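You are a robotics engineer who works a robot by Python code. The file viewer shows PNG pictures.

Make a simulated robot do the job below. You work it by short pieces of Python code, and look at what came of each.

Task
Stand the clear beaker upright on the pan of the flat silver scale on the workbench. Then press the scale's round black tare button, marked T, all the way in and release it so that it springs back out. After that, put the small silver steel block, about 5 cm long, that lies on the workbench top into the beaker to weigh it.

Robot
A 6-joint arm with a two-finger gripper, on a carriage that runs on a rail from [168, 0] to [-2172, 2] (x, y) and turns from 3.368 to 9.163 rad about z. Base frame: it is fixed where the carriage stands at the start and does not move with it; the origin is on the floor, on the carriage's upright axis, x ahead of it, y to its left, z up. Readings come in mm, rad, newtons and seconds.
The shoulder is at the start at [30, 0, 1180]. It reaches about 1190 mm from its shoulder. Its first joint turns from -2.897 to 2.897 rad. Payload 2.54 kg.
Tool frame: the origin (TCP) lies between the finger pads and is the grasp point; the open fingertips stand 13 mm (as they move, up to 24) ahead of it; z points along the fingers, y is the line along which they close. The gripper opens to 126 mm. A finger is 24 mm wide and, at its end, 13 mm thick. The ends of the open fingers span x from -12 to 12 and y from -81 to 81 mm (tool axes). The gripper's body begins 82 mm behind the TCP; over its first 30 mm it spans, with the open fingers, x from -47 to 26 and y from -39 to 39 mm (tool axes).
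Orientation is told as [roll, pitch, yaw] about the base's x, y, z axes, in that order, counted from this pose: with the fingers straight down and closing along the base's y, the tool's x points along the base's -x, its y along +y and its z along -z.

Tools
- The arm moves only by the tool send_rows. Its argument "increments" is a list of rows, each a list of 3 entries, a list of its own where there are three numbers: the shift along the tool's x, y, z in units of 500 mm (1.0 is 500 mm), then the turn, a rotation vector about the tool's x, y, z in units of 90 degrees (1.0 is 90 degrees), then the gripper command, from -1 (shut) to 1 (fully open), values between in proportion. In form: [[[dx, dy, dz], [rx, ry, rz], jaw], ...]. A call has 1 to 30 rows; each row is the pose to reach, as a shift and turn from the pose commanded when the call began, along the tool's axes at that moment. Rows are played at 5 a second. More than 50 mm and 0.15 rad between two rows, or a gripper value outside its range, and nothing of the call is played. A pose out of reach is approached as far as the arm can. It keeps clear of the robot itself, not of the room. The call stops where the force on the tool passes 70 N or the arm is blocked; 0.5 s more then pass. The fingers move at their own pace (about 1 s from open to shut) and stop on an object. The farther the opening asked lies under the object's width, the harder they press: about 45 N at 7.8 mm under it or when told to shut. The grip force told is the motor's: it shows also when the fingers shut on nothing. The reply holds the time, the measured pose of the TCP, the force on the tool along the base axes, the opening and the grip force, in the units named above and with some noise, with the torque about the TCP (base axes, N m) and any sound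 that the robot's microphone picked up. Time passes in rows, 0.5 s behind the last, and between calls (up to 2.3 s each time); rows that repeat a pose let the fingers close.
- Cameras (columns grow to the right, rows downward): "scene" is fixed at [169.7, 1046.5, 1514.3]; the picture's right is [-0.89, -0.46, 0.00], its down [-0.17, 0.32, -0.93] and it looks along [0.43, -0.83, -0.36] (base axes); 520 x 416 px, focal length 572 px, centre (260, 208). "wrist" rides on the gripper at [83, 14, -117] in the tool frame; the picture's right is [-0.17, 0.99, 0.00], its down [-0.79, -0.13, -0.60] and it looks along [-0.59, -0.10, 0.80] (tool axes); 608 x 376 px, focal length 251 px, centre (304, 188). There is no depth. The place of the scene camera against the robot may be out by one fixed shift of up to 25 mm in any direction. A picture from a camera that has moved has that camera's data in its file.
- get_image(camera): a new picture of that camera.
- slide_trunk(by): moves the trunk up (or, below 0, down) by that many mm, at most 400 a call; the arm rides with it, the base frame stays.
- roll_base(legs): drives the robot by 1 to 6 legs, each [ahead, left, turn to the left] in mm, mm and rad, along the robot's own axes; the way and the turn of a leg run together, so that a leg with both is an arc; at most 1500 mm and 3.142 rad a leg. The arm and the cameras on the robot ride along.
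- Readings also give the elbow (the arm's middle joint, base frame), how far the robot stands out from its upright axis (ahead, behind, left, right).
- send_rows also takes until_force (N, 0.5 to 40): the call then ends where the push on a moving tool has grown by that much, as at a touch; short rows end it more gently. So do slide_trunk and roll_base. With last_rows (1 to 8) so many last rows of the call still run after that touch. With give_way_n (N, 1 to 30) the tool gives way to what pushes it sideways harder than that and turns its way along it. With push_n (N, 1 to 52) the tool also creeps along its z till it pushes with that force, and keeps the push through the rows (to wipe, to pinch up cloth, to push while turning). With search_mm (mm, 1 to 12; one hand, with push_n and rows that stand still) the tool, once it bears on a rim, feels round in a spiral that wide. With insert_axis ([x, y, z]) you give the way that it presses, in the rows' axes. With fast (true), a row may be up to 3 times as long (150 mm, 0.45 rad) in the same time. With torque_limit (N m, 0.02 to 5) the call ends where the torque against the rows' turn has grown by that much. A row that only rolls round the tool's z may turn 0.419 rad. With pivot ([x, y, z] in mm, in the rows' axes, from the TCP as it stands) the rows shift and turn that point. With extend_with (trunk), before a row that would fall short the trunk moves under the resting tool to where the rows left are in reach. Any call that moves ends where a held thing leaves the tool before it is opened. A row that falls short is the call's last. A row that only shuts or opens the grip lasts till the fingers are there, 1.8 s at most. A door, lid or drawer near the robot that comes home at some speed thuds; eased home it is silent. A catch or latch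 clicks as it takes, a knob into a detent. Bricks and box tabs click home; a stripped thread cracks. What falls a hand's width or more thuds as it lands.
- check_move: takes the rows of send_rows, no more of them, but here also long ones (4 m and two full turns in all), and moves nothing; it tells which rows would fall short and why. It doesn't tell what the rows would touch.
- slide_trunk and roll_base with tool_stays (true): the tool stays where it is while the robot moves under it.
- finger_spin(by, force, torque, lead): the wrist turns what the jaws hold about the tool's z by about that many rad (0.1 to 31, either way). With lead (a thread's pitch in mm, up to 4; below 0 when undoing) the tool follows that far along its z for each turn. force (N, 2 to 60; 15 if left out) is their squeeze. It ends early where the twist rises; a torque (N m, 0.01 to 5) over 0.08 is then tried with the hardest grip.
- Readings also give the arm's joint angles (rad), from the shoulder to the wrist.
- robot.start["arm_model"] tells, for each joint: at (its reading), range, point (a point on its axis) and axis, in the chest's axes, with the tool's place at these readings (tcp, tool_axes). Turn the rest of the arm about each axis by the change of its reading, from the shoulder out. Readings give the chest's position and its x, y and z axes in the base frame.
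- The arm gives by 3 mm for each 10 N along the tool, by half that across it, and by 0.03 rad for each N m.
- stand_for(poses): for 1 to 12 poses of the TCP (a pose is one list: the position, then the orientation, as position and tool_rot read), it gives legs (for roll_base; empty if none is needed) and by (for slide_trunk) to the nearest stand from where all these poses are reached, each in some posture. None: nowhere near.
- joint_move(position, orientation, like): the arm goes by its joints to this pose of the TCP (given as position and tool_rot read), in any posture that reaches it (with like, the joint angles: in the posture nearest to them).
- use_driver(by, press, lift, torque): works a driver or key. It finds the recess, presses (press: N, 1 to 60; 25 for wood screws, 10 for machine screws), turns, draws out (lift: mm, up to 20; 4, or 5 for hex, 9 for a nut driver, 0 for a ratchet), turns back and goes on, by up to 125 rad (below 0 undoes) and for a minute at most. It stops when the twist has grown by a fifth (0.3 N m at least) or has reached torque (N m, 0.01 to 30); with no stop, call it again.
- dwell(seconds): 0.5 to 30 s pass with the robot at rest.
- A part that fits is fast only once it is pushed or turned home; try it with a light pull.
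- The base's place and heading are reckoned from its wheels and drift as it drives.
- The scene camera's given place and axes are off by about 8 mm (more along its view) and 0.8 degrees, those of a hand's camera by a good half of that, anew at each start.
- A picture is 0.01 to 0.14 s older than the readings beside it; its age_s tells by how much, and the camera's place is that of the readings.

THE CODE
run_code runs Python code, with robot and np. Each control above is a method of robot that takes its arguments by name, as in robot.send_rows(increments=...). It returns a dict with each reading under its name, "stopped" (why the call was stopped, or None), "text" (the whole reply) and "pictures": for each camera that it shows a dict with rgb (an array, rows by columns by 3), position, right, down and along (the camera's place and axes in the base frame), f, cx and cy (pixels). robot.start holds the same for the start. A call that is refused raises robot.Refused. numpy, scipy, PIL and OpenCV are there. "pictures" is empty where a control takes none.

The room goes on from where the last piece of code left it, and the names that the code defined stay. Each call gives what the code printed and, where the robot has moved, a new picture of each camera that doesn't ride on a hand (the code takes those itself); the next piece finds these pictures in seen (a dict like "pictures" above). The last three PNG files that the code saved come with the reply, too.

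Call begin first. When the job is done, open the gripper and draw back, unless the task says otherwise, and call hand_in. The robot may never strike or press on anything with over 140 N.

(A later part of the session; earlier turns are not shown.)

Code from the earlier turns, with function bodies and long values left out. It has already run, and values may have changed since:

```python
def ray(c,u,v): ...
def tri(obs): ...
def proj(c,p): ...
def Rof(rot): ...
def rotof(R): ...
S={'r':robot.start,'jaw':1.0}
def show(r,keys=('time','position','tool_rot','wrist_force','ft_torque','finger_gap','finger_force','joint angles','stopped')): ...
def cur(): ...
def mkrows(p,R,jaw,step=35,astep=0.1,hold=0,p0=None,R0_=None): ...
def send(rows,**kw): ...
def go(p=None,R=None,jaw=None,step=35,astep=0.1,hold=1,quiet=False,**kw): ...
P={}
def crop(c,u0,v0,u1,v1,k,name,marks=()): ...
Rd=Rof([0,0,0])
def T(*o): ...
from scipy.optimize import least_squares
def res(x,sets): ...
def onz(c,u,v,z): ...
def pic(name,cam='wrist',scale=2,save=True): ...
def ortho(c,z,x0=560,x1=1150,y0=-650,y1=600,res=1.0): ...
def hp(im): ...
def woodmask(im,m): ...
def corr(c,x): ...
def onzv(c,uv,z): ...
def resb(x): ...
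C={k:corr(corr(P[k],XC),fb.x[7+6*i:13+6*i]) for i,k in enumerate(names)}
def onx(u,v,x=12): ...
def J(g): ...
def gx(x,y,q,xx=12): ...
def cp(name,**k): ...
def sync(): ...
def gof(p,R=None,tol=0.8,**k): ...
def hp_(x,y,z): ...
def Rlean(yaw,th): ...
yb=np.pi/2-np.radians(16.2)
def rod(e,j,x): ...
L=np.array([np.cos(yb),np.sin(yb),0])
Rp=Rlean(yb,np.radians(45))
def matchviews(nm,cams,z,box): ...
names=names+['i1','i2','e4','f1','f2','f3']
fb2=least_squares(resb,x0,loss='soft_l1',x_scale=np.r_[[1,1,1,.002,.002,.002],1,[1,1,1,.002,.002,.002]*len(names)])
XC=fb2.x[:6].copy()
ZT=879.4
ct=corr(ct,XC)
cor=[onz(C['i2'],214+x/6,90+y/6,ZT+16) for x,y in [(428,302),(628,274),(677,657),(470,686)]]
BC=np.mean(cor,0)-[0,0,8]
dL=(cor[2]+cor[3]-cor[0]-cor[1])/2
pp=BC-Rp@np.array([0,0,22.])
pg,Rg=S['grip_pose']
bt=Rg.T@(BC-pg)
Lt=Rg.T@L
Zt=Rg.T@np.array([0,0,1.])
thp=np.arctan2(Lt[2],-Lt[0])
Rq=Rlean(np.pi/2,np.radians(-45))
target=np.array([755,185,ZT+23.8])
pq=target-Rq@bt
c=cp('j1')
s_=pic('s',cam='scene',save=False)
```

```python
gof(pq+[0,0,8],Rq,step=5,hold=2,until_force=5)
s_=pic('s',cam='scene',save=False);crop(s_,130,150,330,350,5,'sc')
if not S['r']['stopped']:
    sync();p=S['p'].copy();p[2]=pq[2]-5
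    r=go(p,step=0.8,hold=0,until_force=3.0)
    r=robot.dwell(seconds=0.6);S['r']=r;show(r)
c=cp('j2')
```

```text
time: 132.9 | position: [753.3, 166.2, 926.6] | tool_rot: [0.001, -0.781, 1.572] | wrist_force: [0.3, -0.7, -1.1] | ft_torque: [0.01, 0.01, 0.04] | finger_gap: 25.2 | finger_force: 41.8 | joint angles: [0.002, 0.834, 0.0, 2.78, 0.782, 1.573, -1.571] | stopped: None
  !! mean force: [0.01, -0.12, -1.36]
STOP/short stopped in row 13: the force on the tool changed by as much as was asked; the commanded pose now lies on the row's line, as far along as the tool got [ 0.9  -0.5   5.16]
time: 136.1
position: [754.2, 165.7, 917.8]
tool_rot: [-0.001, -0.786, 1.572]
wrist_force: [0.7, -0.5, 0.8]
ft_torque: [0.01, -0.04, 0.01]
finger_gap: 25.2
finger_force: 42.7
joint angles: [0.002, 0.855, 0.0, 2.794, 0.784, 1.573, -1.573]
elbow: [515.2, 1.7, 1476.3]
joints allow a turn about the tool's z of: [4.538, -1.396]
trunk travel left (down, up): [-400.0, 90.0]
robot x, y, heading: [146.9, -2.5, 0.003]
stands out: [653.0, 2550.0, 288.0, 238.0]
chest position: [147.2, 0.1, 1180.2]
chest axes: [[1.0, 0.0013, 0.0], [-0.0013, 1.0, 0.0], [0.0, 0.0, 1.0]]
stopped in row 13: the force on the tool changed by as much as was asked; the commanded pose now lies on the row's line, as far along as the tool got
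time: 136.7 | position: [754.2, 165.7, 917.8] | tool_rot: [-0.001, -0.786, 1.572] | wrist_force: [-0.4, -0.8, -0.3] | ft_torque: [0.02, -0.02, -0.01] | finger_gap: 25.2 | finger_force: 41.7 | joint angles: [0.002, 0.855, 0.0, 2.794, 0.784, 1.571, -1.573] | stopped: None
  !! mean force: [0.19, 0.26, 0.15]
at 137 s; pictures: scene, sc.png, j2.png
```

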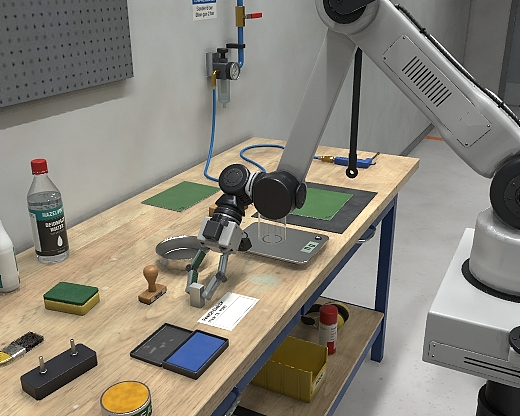

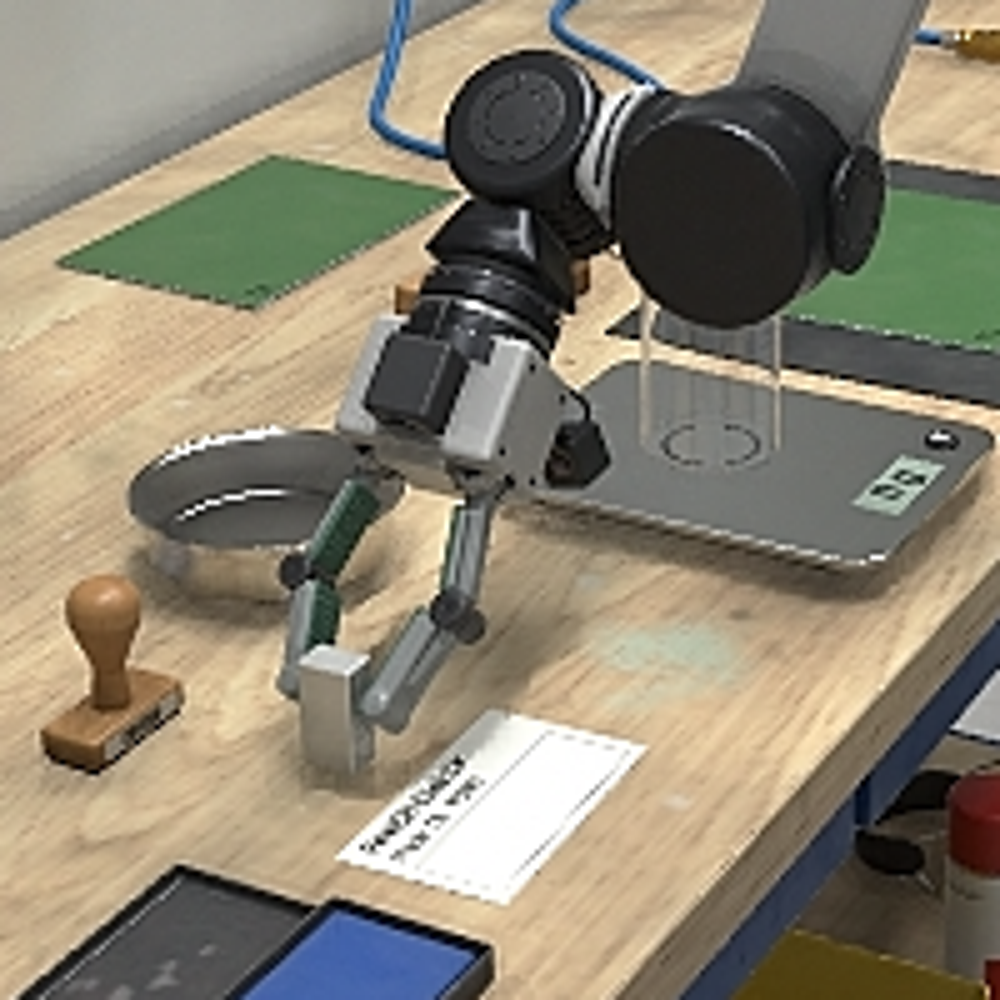

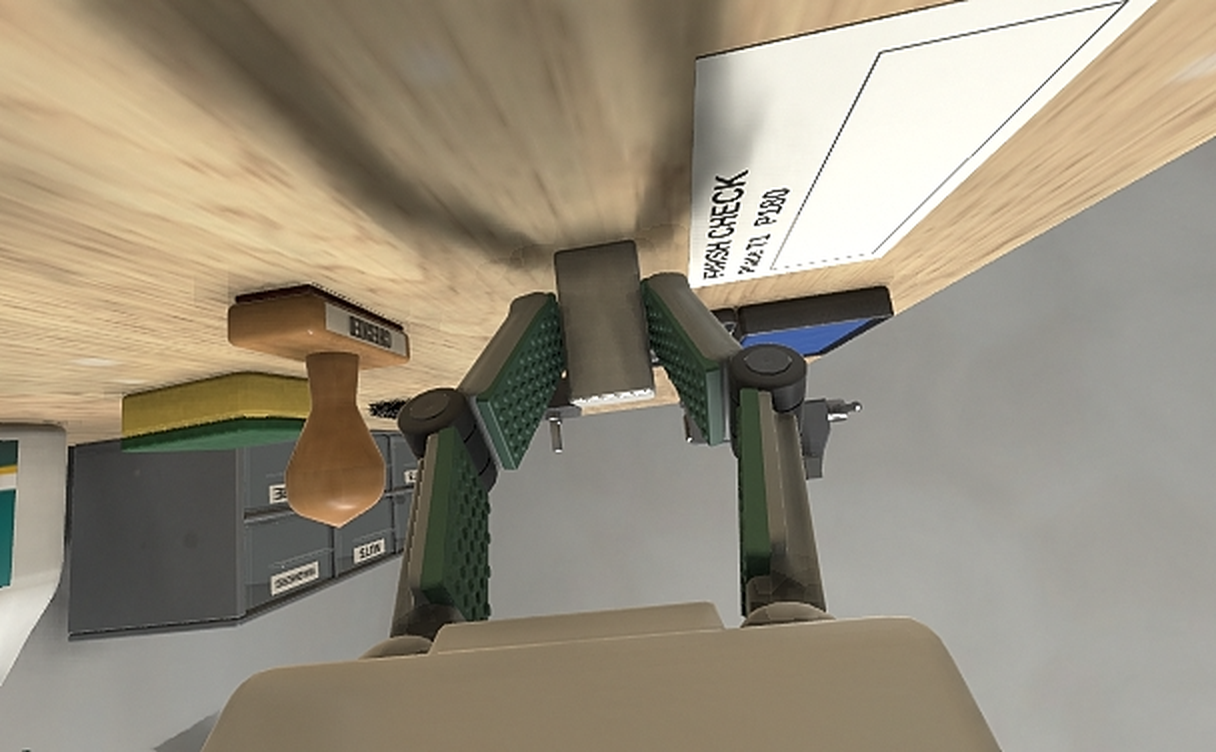

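```python
for g in (25,30,50):
    r=go(jaw=J(g),hold=3,quiet=True);print(g,r['finger_gap'],r['finger_force'],r['wrist_force'])
sync();S['R']=cur()[1]
go(S['p']+[0,-5,75],step=10,hold=1)
go([755,180,1020],Rlean(np.pi/2,0),step=15,astep=0.08,hold=2,quiet=True)
c=cp('k0',save=False)
go([745,185,1000],Rd,step=15,astep=0.12,hold=3)
c=cp('k1')
SB=np.array([754.2,185,ZT+47.6])
top=[SB+[a*13,b*8,0] for a,b in[(-1,-1),(-1,1),(1,1),(1,-1)]]
for k in('k0','k1'):
    u,v=proj(C[k],SB).astype(int);print(k,u-40,v-50);crop(C[k],u-40,v-50,u+40,v+30,10,k+'c',[proj(C[k],q) for q in top])
```

```text
25 25.5 11.6 [0.3, 0.0, 0.5]
30 29.0 0.0 [-0.3, 0.1, -0.2]
50 47.9 0.2 [-0.2, -0.3, -0.3]
time: 142.4 | position: [752.9, 160.9, 993.6] | tool_rot: [-0.001, -0.782, 1.573] | wrist_force: [-0.2, 0.2, -0.5] | ft_torque: [-0.01, 0.04, -0.02] | finger_gap: 48.5 | finger_force: 0.6 | joint angles: [0.01, 0.686, 0.0, 2.658, 0.782, 1.576, -1.578] | stopped: None
time: 148.7 | position: [744.5, 183.7, 998.4] | tool_rot: [-0.002, 0.0, 0.005] | wrist_force: [0.4, -0.3, 0.7] | ft_torque: [0.02, 0.01, -0.03] | finger_gap: 47.9 | finger_force: 0.4 | joint angles: [-0.312, 0.564, 0.0, 2.471, -0.002, 1.571, 0.309] | stopped: None
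  !! mean force: [0.23, 0.0, -0.21]
k0 260 75
k1 267 90
at 149 s; pictures: scene, k1.png, k0c.png, k1c.png
```

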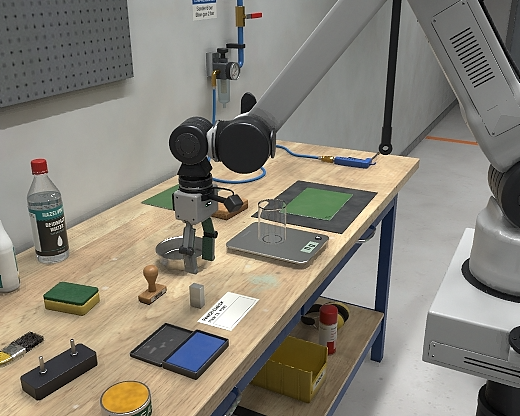

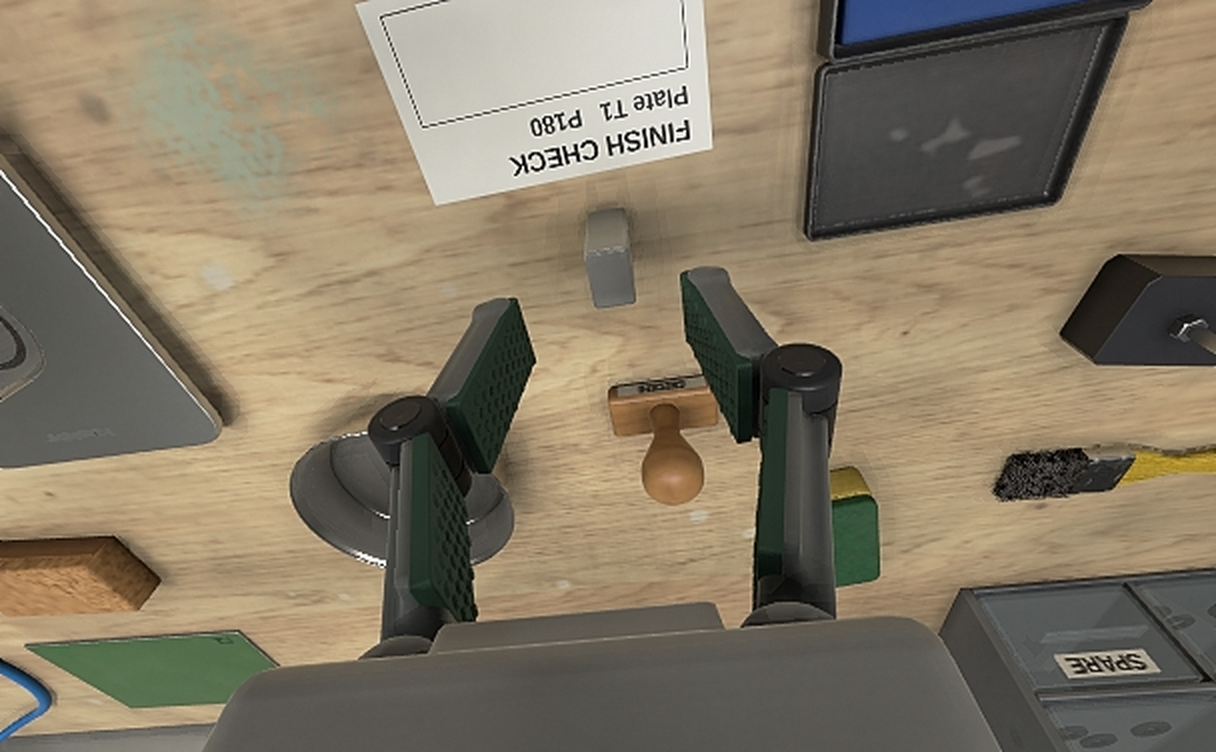

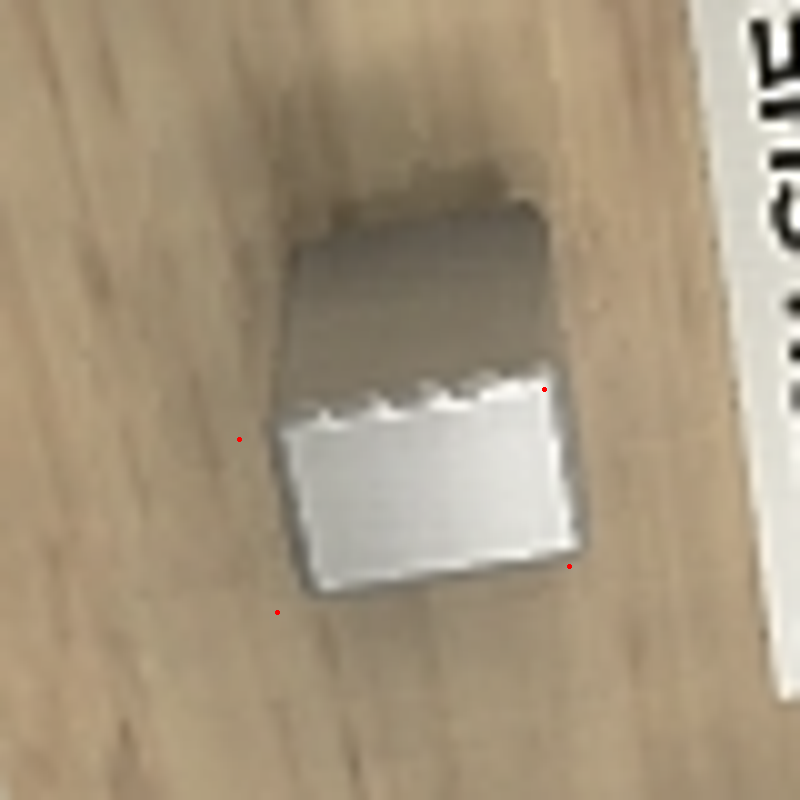

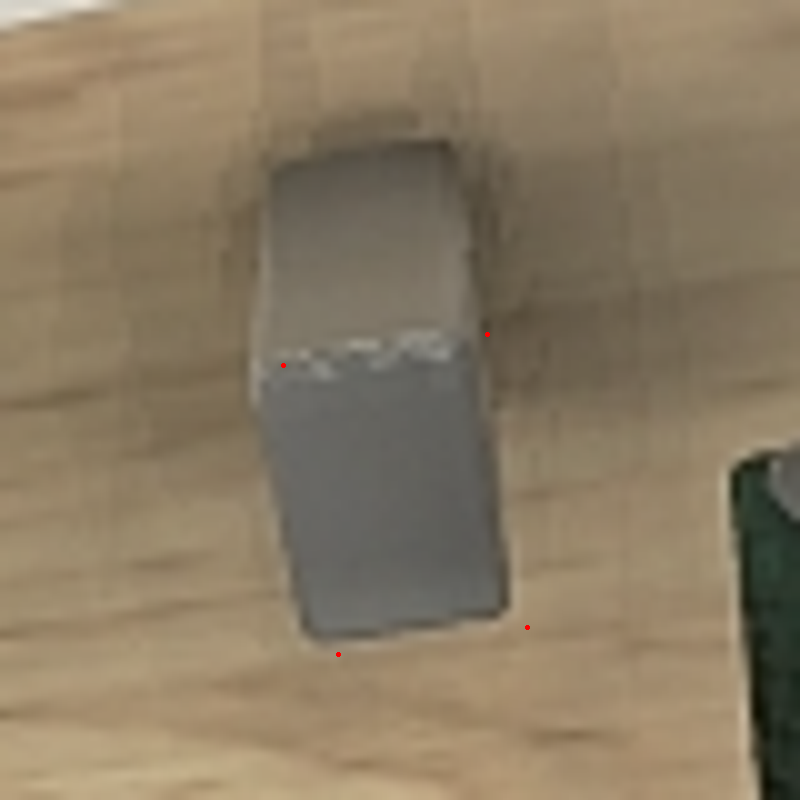

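```python
zt=ZT+47.6
q0=[onz(C['k0'],260+x/10,75+y/10,zt) for x,y in [(272,422),(562,368),(592,555),(305,605)]]
q1=[onz(C['k1'],267+x/10,90+y/10,zt) for x,y in [(254,368),(472,333),(513,618),(308,646)]]
print(np.array(q0),np.mean(q0,0));print(np.array(q1),np.mean(q1,0))
def cu(x,y): return np.array([214+x/6,90+y/6])
f=least_squares(lambda x:np.r_[proj(ct,[x[0],x[1],x[2]])-cu(261,356),proj(ct,[-x[0],x[1],x[2]])-cu(321,548)],[11,-25,22]);print('tip edge gap48',f.x,f.fun)
f=least_squares(lambda x:np.r_[proj(ct,[x[0],x[1],x[2]])-cu(97,680),proj(ct,[-x[0],x[1],x[2]])-cu(187,880)],[11,-30,-25]);print('back edge gap48',f.x,f.fun)
def g2(x,y,q): return np.array([154+(x-800*(q%2))/2.5,110+(y-550*(q//2))/2.5])
for q,a,b in[(1,(1112,92),(1133,172)),(2,(340,641),(358,720))]:
    f=least_squares(lambda x:np.r_[proj(ct,[x[0],x[1],x[2]])-g2(*a,q),proj(ct,[-x[0],x[1],x[2]])-g2(*b,q)],[11,-10,22]);print('tip edge',q,f.x,f.fun)
for x,y in [(770,290),(790,335),(860,415),(940,500),(255,370),(243,410),(170,515),(95,622)]:
    u,v=cu(x,y);print(onx(2*u,2*v,12),onx(2*u,2*v,9))
```

```text
[[764.14 176.   927.  ]
 [739.46 175.44 927.  ]
 [739.11 192.28 927.  ]
 [764.64 192.76 927.  ]] [751.84 184.12 927.  ]
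[[741.06 174.72 927.  ]
 [740.94 191.87 927.  ]
 [766.1  191.89 927.  ]
 [765.99 174.59 927.  ]] [753.52 183.27 927.  ]
tip edge gap48 [ 12.07 -25.67  22.51] [ 0. -0. -0.  0.]
back edge gap48 [ 11.3  -31.52 -25.75] [-0.02  0.01  0.03 -0.01]
tip edge 1 [ 11.88 -12.37  21.97] [ 0.14 -0.04 -0.15  0.04]
tip edge 2 [11.58 -5.58 20.86] [ 0.07 -0.02 -0.08  0.02]
[12.   25.39 20.18] [ 9.   25.91 26.12]
[12.   26.03 10.69] [ 9.   26.59 16.21]
[12.   29.75 -4.69] [ 9.   30.47  0.14]
[ 12.    33.41 -18.31] [  9.    34.29 -14.09]
[ 12.   -25.87  19.78] [  9.   -27.64  25.71]
[ 12.   -25.85  11.93] [  9.   -27.62  17.5 ]
[ 12.   -29.69  -4.92] [  9.   -31.63  -0.1 ]
[ 12.   -33.   -19.18] [  9.   -35.09 -15.  ]
at 149 s; pictures: none, as the robot has not moved
```

```python
S['R']=cur()[1]
gof(np.array([753.2,183.4,962]),Rd,jaw=J(38),step=8,hold=3)
gof(np.array([753.2,183.4,942.3]),Rd,step=3,hold=2,until_force=3,tol=0.6)
c=cp('k2',save=False)
top=[np.array([753.2,183.4,zt])+[a*12.7,b*8.5,0] for a,b in[(-1,-1),(-1,1),(1,1),(1,-1)]]
crop(c,214,70,394,250,6,'k2c',[proj(c,q) for q in top])
s_=pic('s',cam='scene',save=False);crop(s_,150,230,250,330,9,'sc')
```

```text
time: 150.5 | position: [752.9, 183.2, 962.2] | tool_rot: [0.004, 0.004, -0.003] | wrist_force: [0.2, 1.2, -0.1] | ft_torque: [-0.03, -0.04, -0.03] | finger_gap: 36.4 | finger_force: 0.1 | joint angles: [-0.304, 0.646, 0.0, 2.536, 0.007, 1.573, 0.309] | stopped: None
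  !! mean force: [-0.21, -0.04, 0.24]
time: 154.1 | position: [752.9, 184.7, 942.2] | tool_rot: [0.004, 0.004, -0.003] | wrist_force: [0.6, -1.1, 0.3] | ft_torque: [-0.02, 0.02, 0.01] | finger_gap: 36.6 | finger_force: 0.0 | joint angles: [-0.305, 0.682, 0.0, 2.574, 0.007, 1.573, 0.311] | stopped: None
  !! mean force: [0.08, -0.29, 0.02]
at 154 s; pictures: scene, k2c.png, sc.png
```

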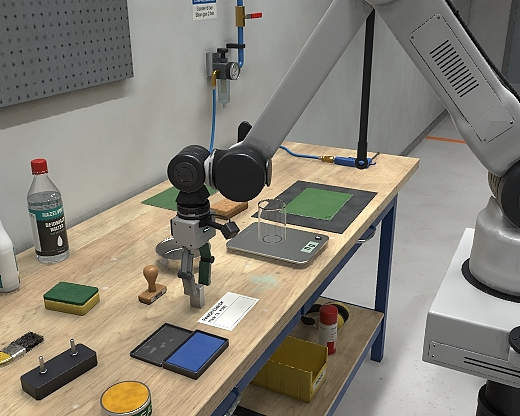

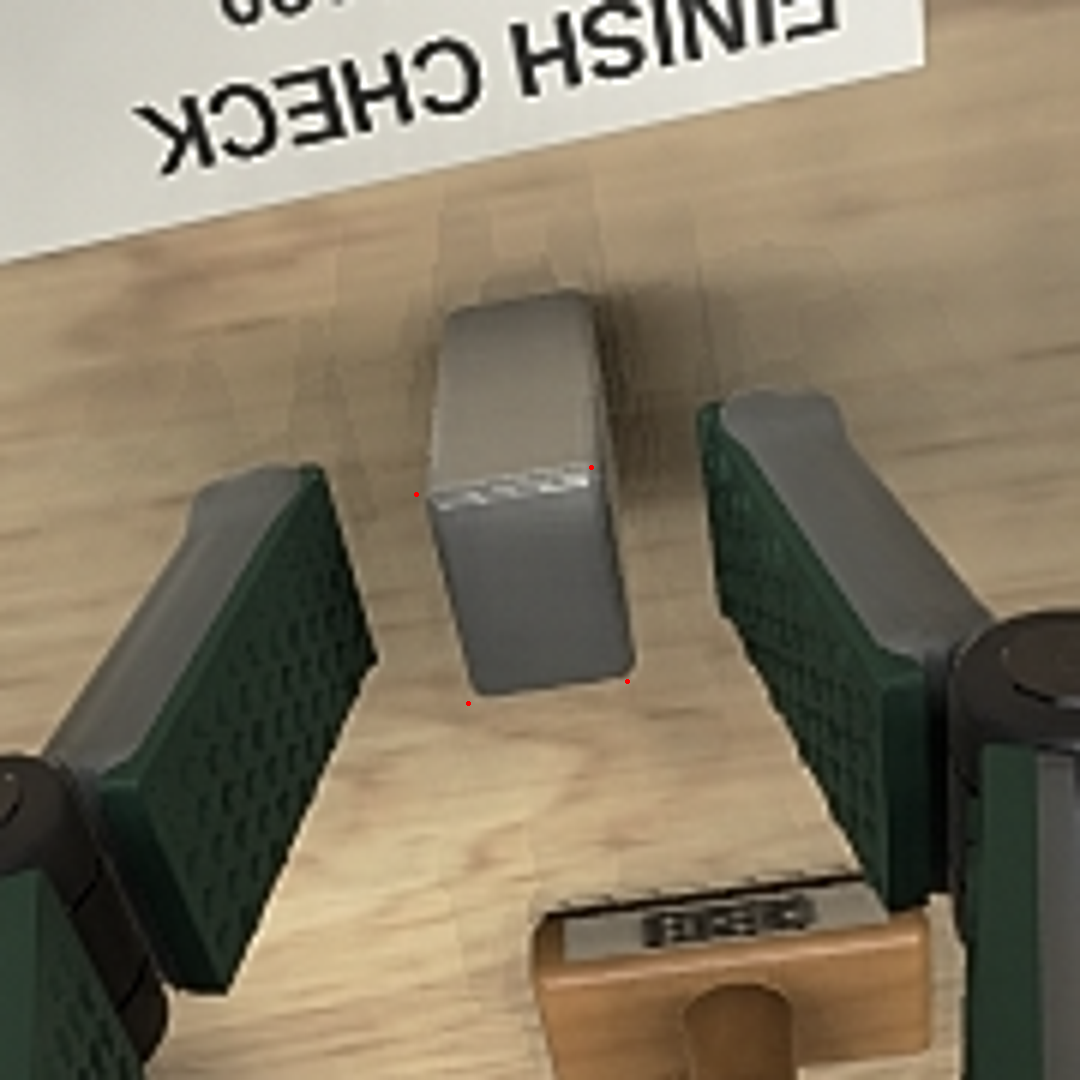

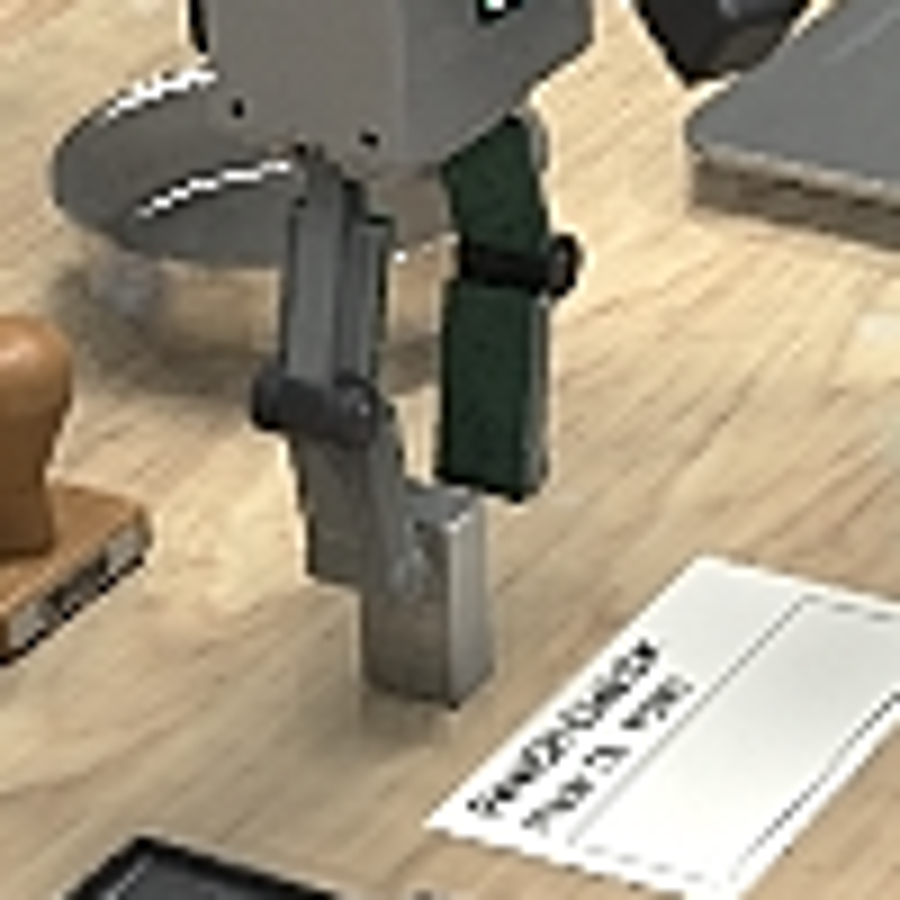

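```python
for g in (24,18,11):
    r=go(jaw=J(g),hold=4,quiet=True);print(g,r['finger_gap'],r['finger_force'],r['wrist_force'])
c=cp('k3',save=False);crop(c,214,70,394,250,6,'k3c',[proj(c,q) for q in top])
S['grip2']=cur()
sync();go(S['p']+[0,0,8],step=3,hold=3)
r=robot.dwell(seconds=3);S['r']=r;show(r)
c=cp('k4',save=False);crop(c,214,70,394,250,6,'k4c')
s_=pic('s',cam='scene',save=False);crop(s_,150,230,250,330,9,'sc')
```

```text
24 21.9 1.0 [0.1, 0.1, -0.2]
18 18.0 6.2 [0.9, -0.1, -0.2]
11 17.2 44.6 [0.8, -0.2, -0.4]
time: 159.8 | position: [751.2, 183.0, 951.4] | tool_rot: [0.004, 0.004, -0.003] | wrist_force: [-0.6, 0.1, -2.2] | ft_torque: [0.02, -0.02, -0.04] | finger_gap: 17.2 | finger_force: 44.7 | joint angles: [-0.304, 0.665, 0.0, 2.557, 0.005, 1.573, 0.309] | stopped: None
  !! mean force: [0.27, 0.07, -1.78]
time: 162.8 | position: [751.3, 183.1, 950.9] | tool_rot: [0.004, 0.004, -0.003] | wrist_force: [0.3, -0.5, -0.9] | ft_torque: [0.0, 0.04, 0.01] | finger_gap: 17.2 | finger_force: 44.9 | joint angles: [-0.304, 0.665, 0.0, 2.559, 0.005, 1.573, 0.309] | stopped: None
  !! mean force: [0.18, -0.06, -1.85]
at 163 s; pictures: scene, k3c.png, k4c.png, sc.png
```

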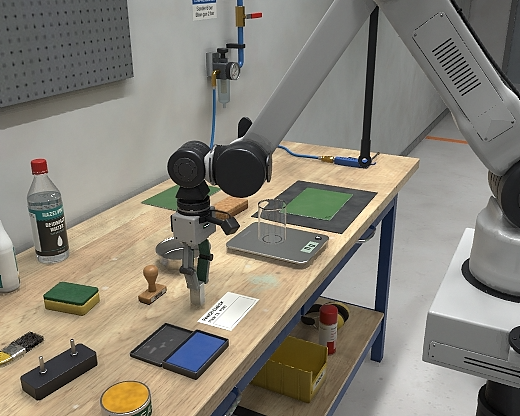

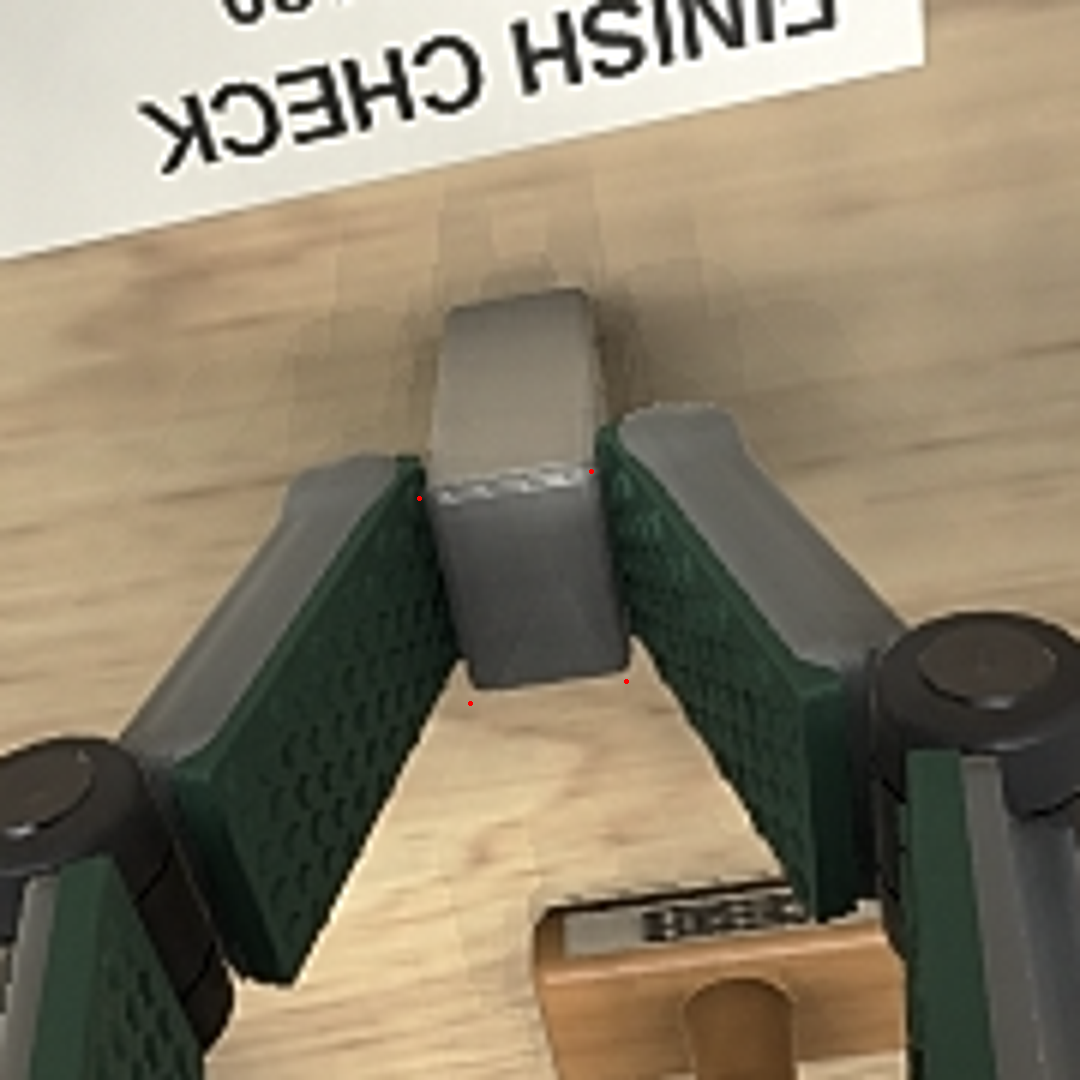

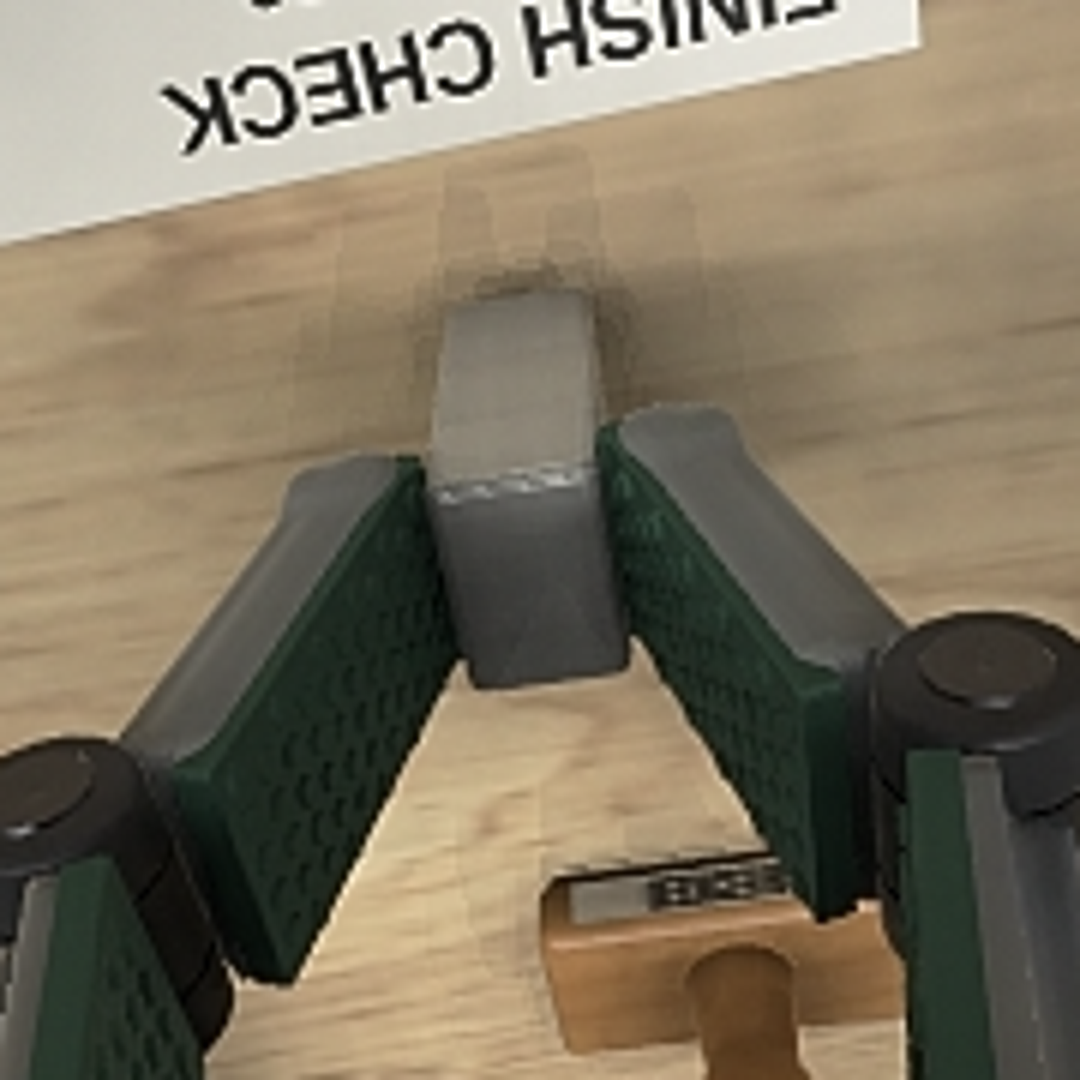

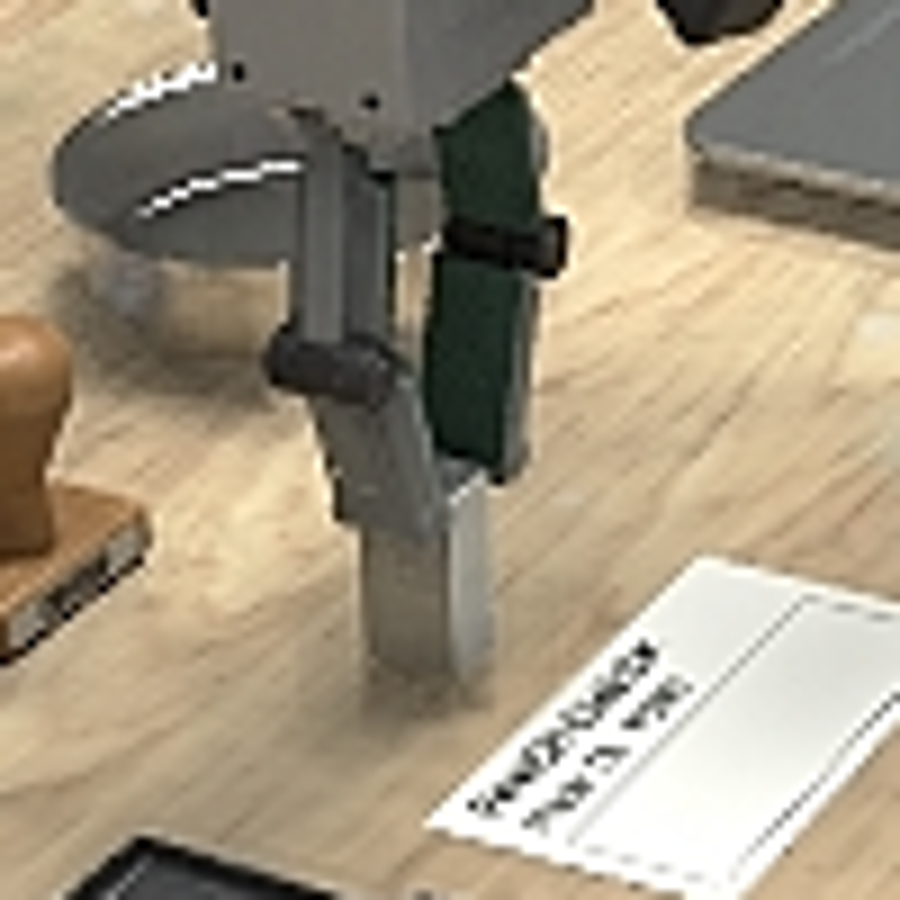

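```python
R90=Rof([0,0,np.pi/2])
sync();S['R']=cur()[1]
go([750,100,985],Rof([0,0,0.6]),step=15,astep=0.08,hold=0,quiet=True)
go([746,0,1078],R90,step=15,astep=0.08,hold=0,quiet=True)
gof(np.array([744,-141,1078]),R90,step=15,hold=3)
c=cp('m1')
crop(c,214,50,394,230,6,'m1c')
```

```text
time: 172.0 | position: [742.9, -141.0, 1078.6] | tool_rot: [-0.003, 0.004, 1.572] | wrist_force: [0.2, 0.3, -1.4] | ft_torque: [0.0, 0.01, 0.01] | finger_gap: 17.2 | finger_force: 44.5 | joint angles: [0.244, 0.401, 0.0, 2.304, -0.003, 1.566, -1.817] | stopped: None
  !! mean force: [0.29, 0.29, -1.65]
at 172 s; pictures: scene, m1.png, m1c.png
```

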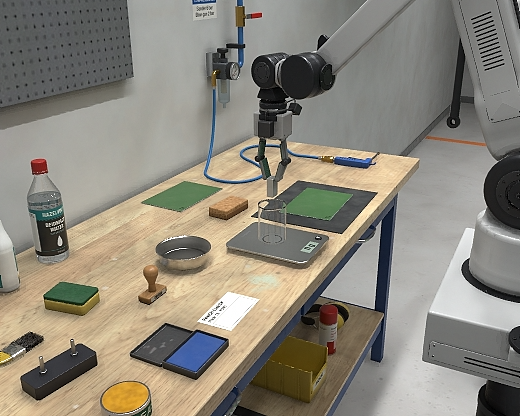

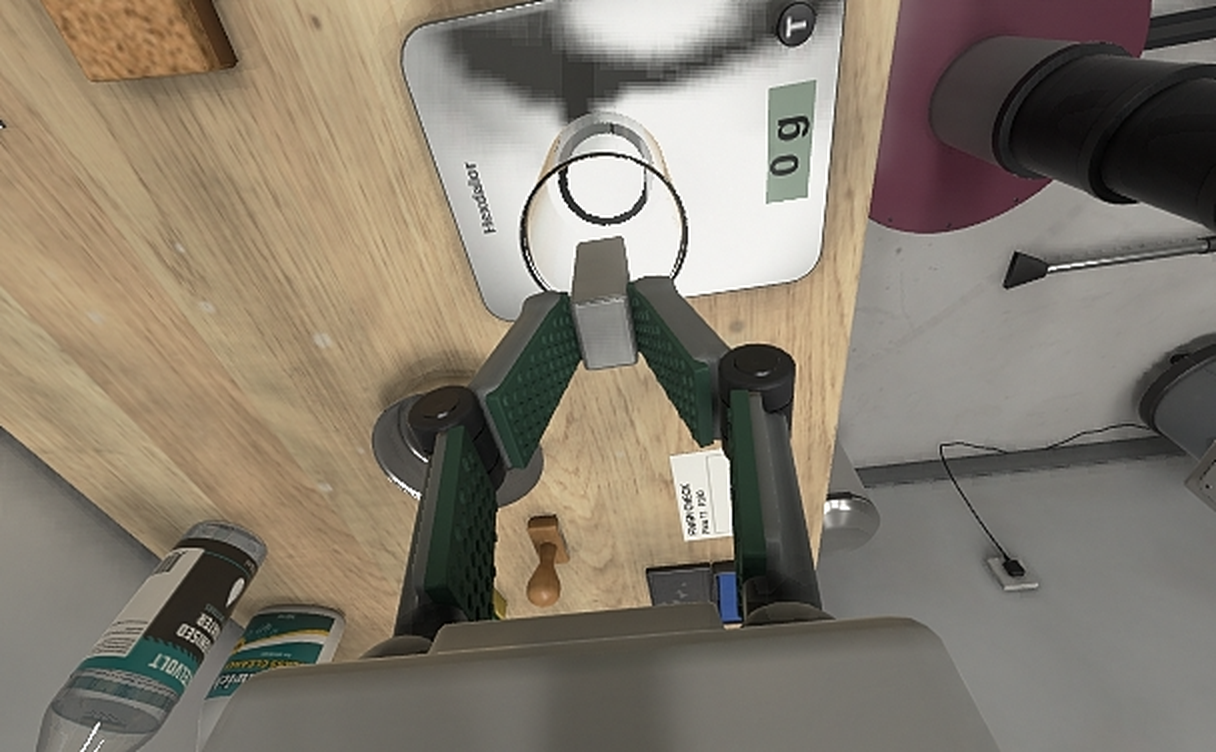

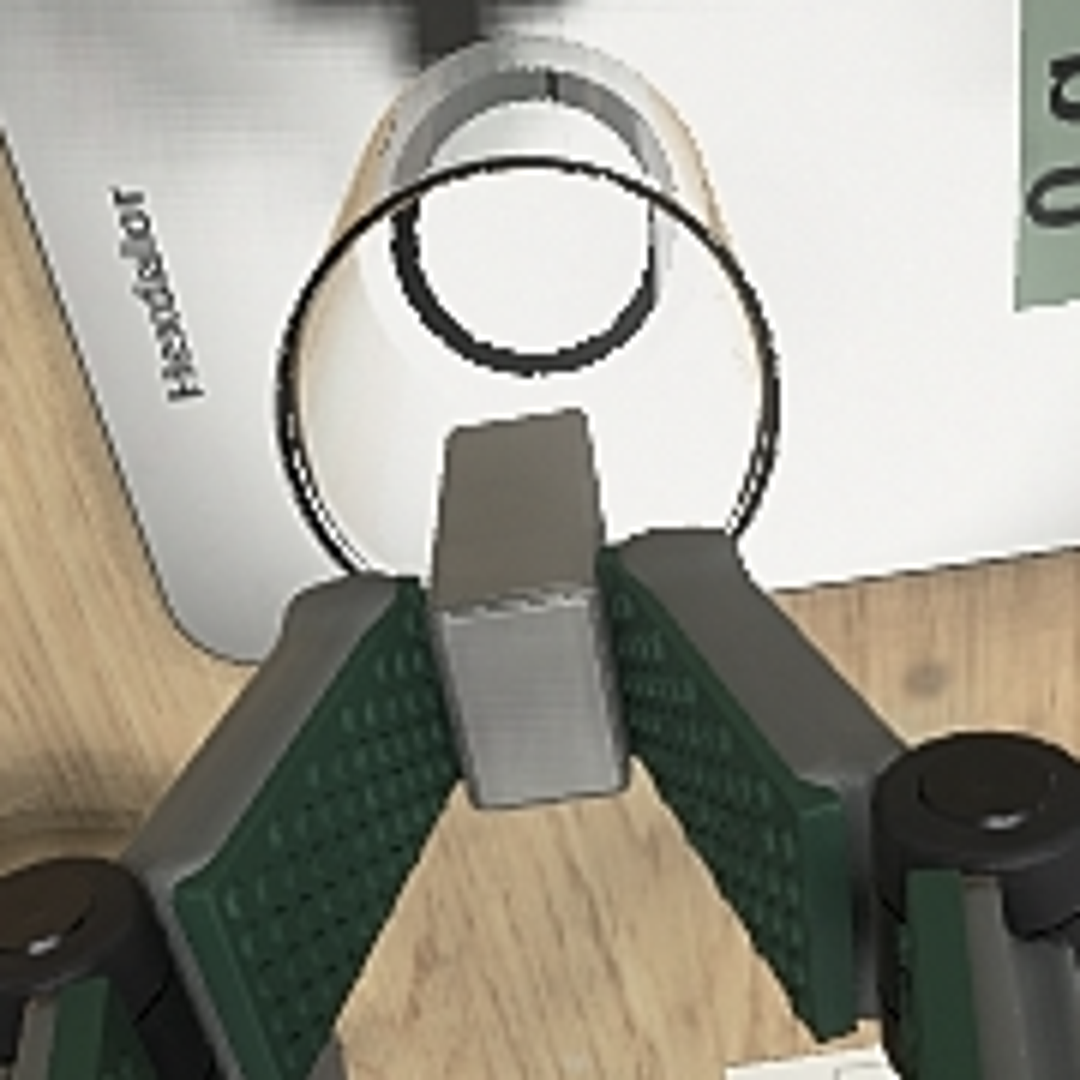

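```python
from scipy.ndimage import map_coordinates
ZR=991.3
def rimfit(c,angs,guess=(0,0),name=None,free=False):
    z=S['r']['position'][2]-ZR;g=c['rgb'].astype(float).mean(2);pts=[];uv=[]
    for it in range(2):
        pts=[];uv=[]
        for a in np.radians(angs):
            rs=np.arange(29,40,0.1) if it==0 else np.arange(32,37.5,0.1)
            q=np.array([proj(ct,[guess[0]+r_*np.cos(a),guess[1]+r_*np.sin(a),z]) for r_ in rs])
            val=map_coordinates(g,[q[:,1]-.5,q[:,0]-.5],order=1);w=np.clip(val.min()+45-val,0,None);r_=(w*rs).sum()/w.sum()
            pts.append([guess[0]+r_*np.cos(a),guess[1]+r_*np.sin(a)]);uv.append(proj(ct,pts[-1]+[z]))
        pts=np.array(pts)
        f=least_squares(lambda x:np.linalg.norm(pts-x[:2],axis=1)-x[2],[*guess,34.5],loss='soft_l1',f_scale=0.3);guess=f.x[:2]
    print('rim in tool frame',f.x,'z',round(z,1),'res',np.abs(f.fun).mean().round(2))
    if name: crop(c,194,70,414,270,5,name,uv)
    return f.x
x=rimfit(c,np.arange(-110,111,10))
def shift_tool(dx,dy,dz,**k):
    sync();S['R']=cur()[1];return go(S['p']+S['R']@np.array([dx,dy,0])+[0,0,-dz],S['R'],**k)
shift_tool(x[0],x[1],1078.6-1020,step=6,hold=3,until_force=3)
c=cp('m2');x=rimfit(c,np.arange(-80,81,8),name='m2c')
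```

```text
rim in tool frame [-0.22 -0.61 33.89] z 87.3 res 0.17
time: 175.1 | position: [743.4, -139.5, 1021.7] | tool_rot: [-0.003, 0.004, 1.572] | wrist_force: [0.4, 0.5, -1.4] | ft_torque: [-0.02, 0.0, 0.02] | finger_gap: 17.2 | finger_force: 44.5 | joint angles: [0.243, 0.501, 0.0, 2.44, -0.003, 1.566, -1.813] | stopped: None
  !! mean force: [0.0, 0.0, -1.93]
rim in tool frame [ 0.89 -0.93 34.06] z 30.4 res 0.1
at 175 s; pictures: scene, m2.png, m2c.png
```

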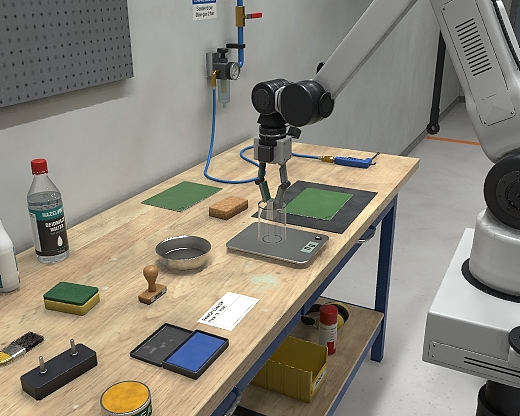

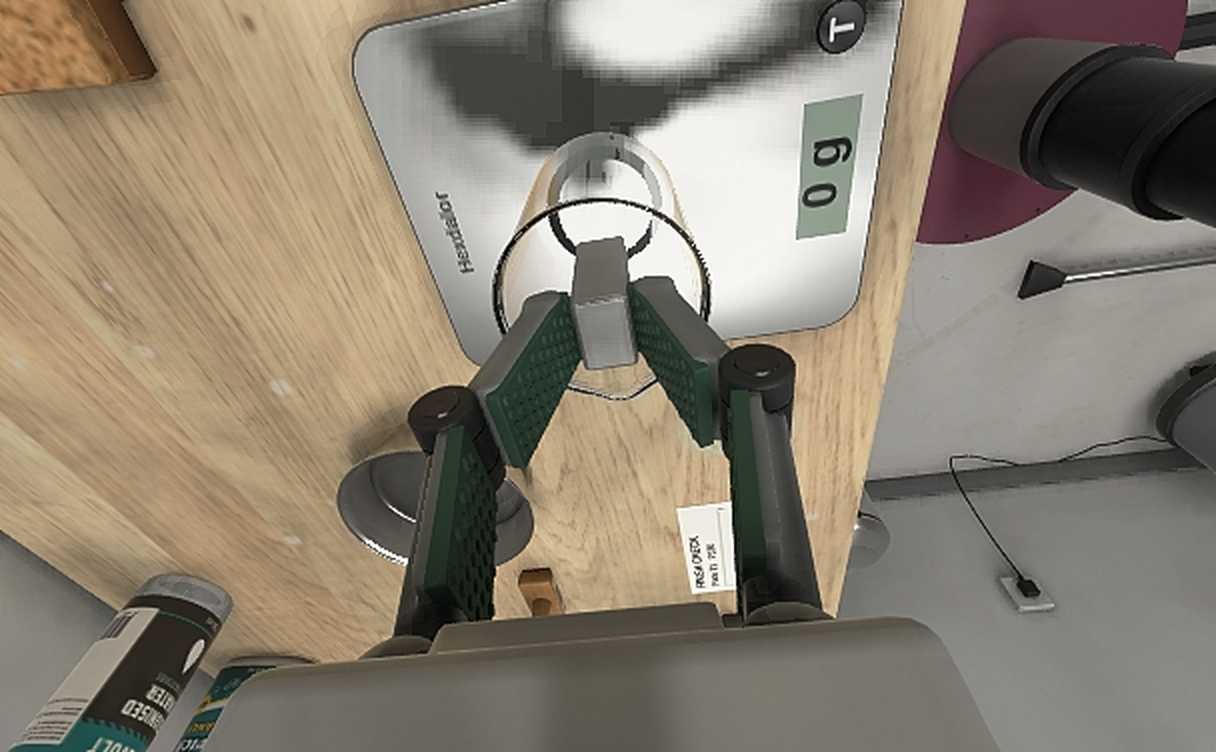

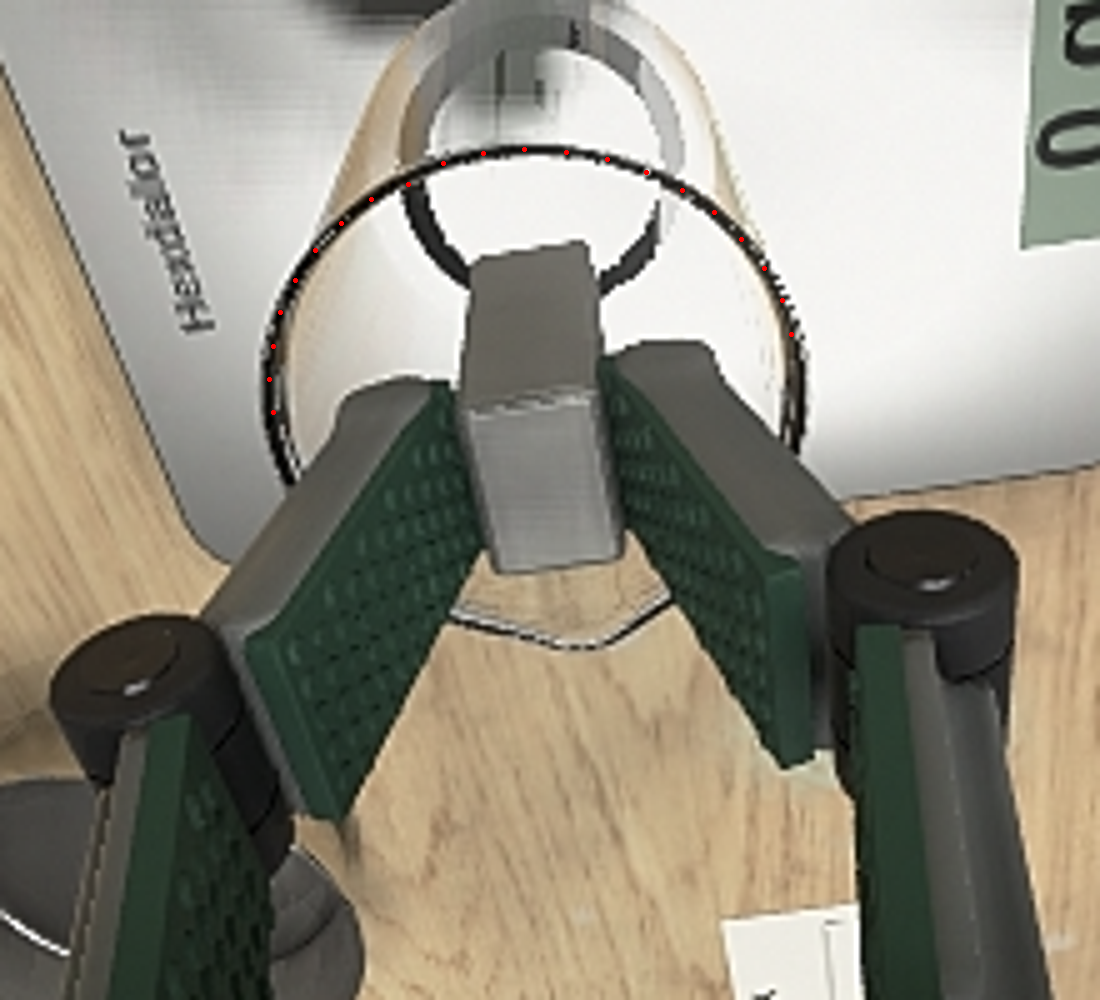

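```python
for zt_ in (12,3):
    dz=S['r']['position'][2]-ZR-zt_
    r=shift_tool(x[0]*0.8,x[1]*0.8,dz,step=2,hold=3,until_force=2.5)
    c=cp('m3');x=rimfit(c,np.arange(-72,73,8),name='m3c')
    if r['stopped']: break
```

```text
time: 177.9 | position: [744.3, -140.9, 1003.2] | tool_rot: [-0.003, 0.004, 1.572] | wrist_force: [0.1, 0.8, -1.6] | ft_torque: [0.0, 0.01, 0.01] | finger_gap: 17.2 | finger_force: 44.8 | joint angles: [0.243, 0.536, 0.0, 2.48, -0.003, 1.566, -1.815] | stopped: None
  !! mean force: [0.07, -0.22, -2.04]
rim in tool frame [ 0.14 -0.39 34.33] z 11.9 res 0.06
time: 179.7 | position: [742.9, -140.8, 993.9] | tool_rot: [-0.003, 0.004, 1.572] | wrist_force: [-0.5, -0.3, -2.0] | ft_torque: [0.01, 0.01, -0.02] | finger_gap: 17.2 | finger_force: 44.7 | joint angles: [0.244, 0.555, 0.0, 2.499, -0.003, 1.566, -1.815] | stopped: None
  !! mean force: [0.15, -0.05, -1.71]
rim in tool frame [-0.69  0.05 34.39] z 2.6 res 0.07
at 180 s; pictures: scene, m3.png, m3c.png
```

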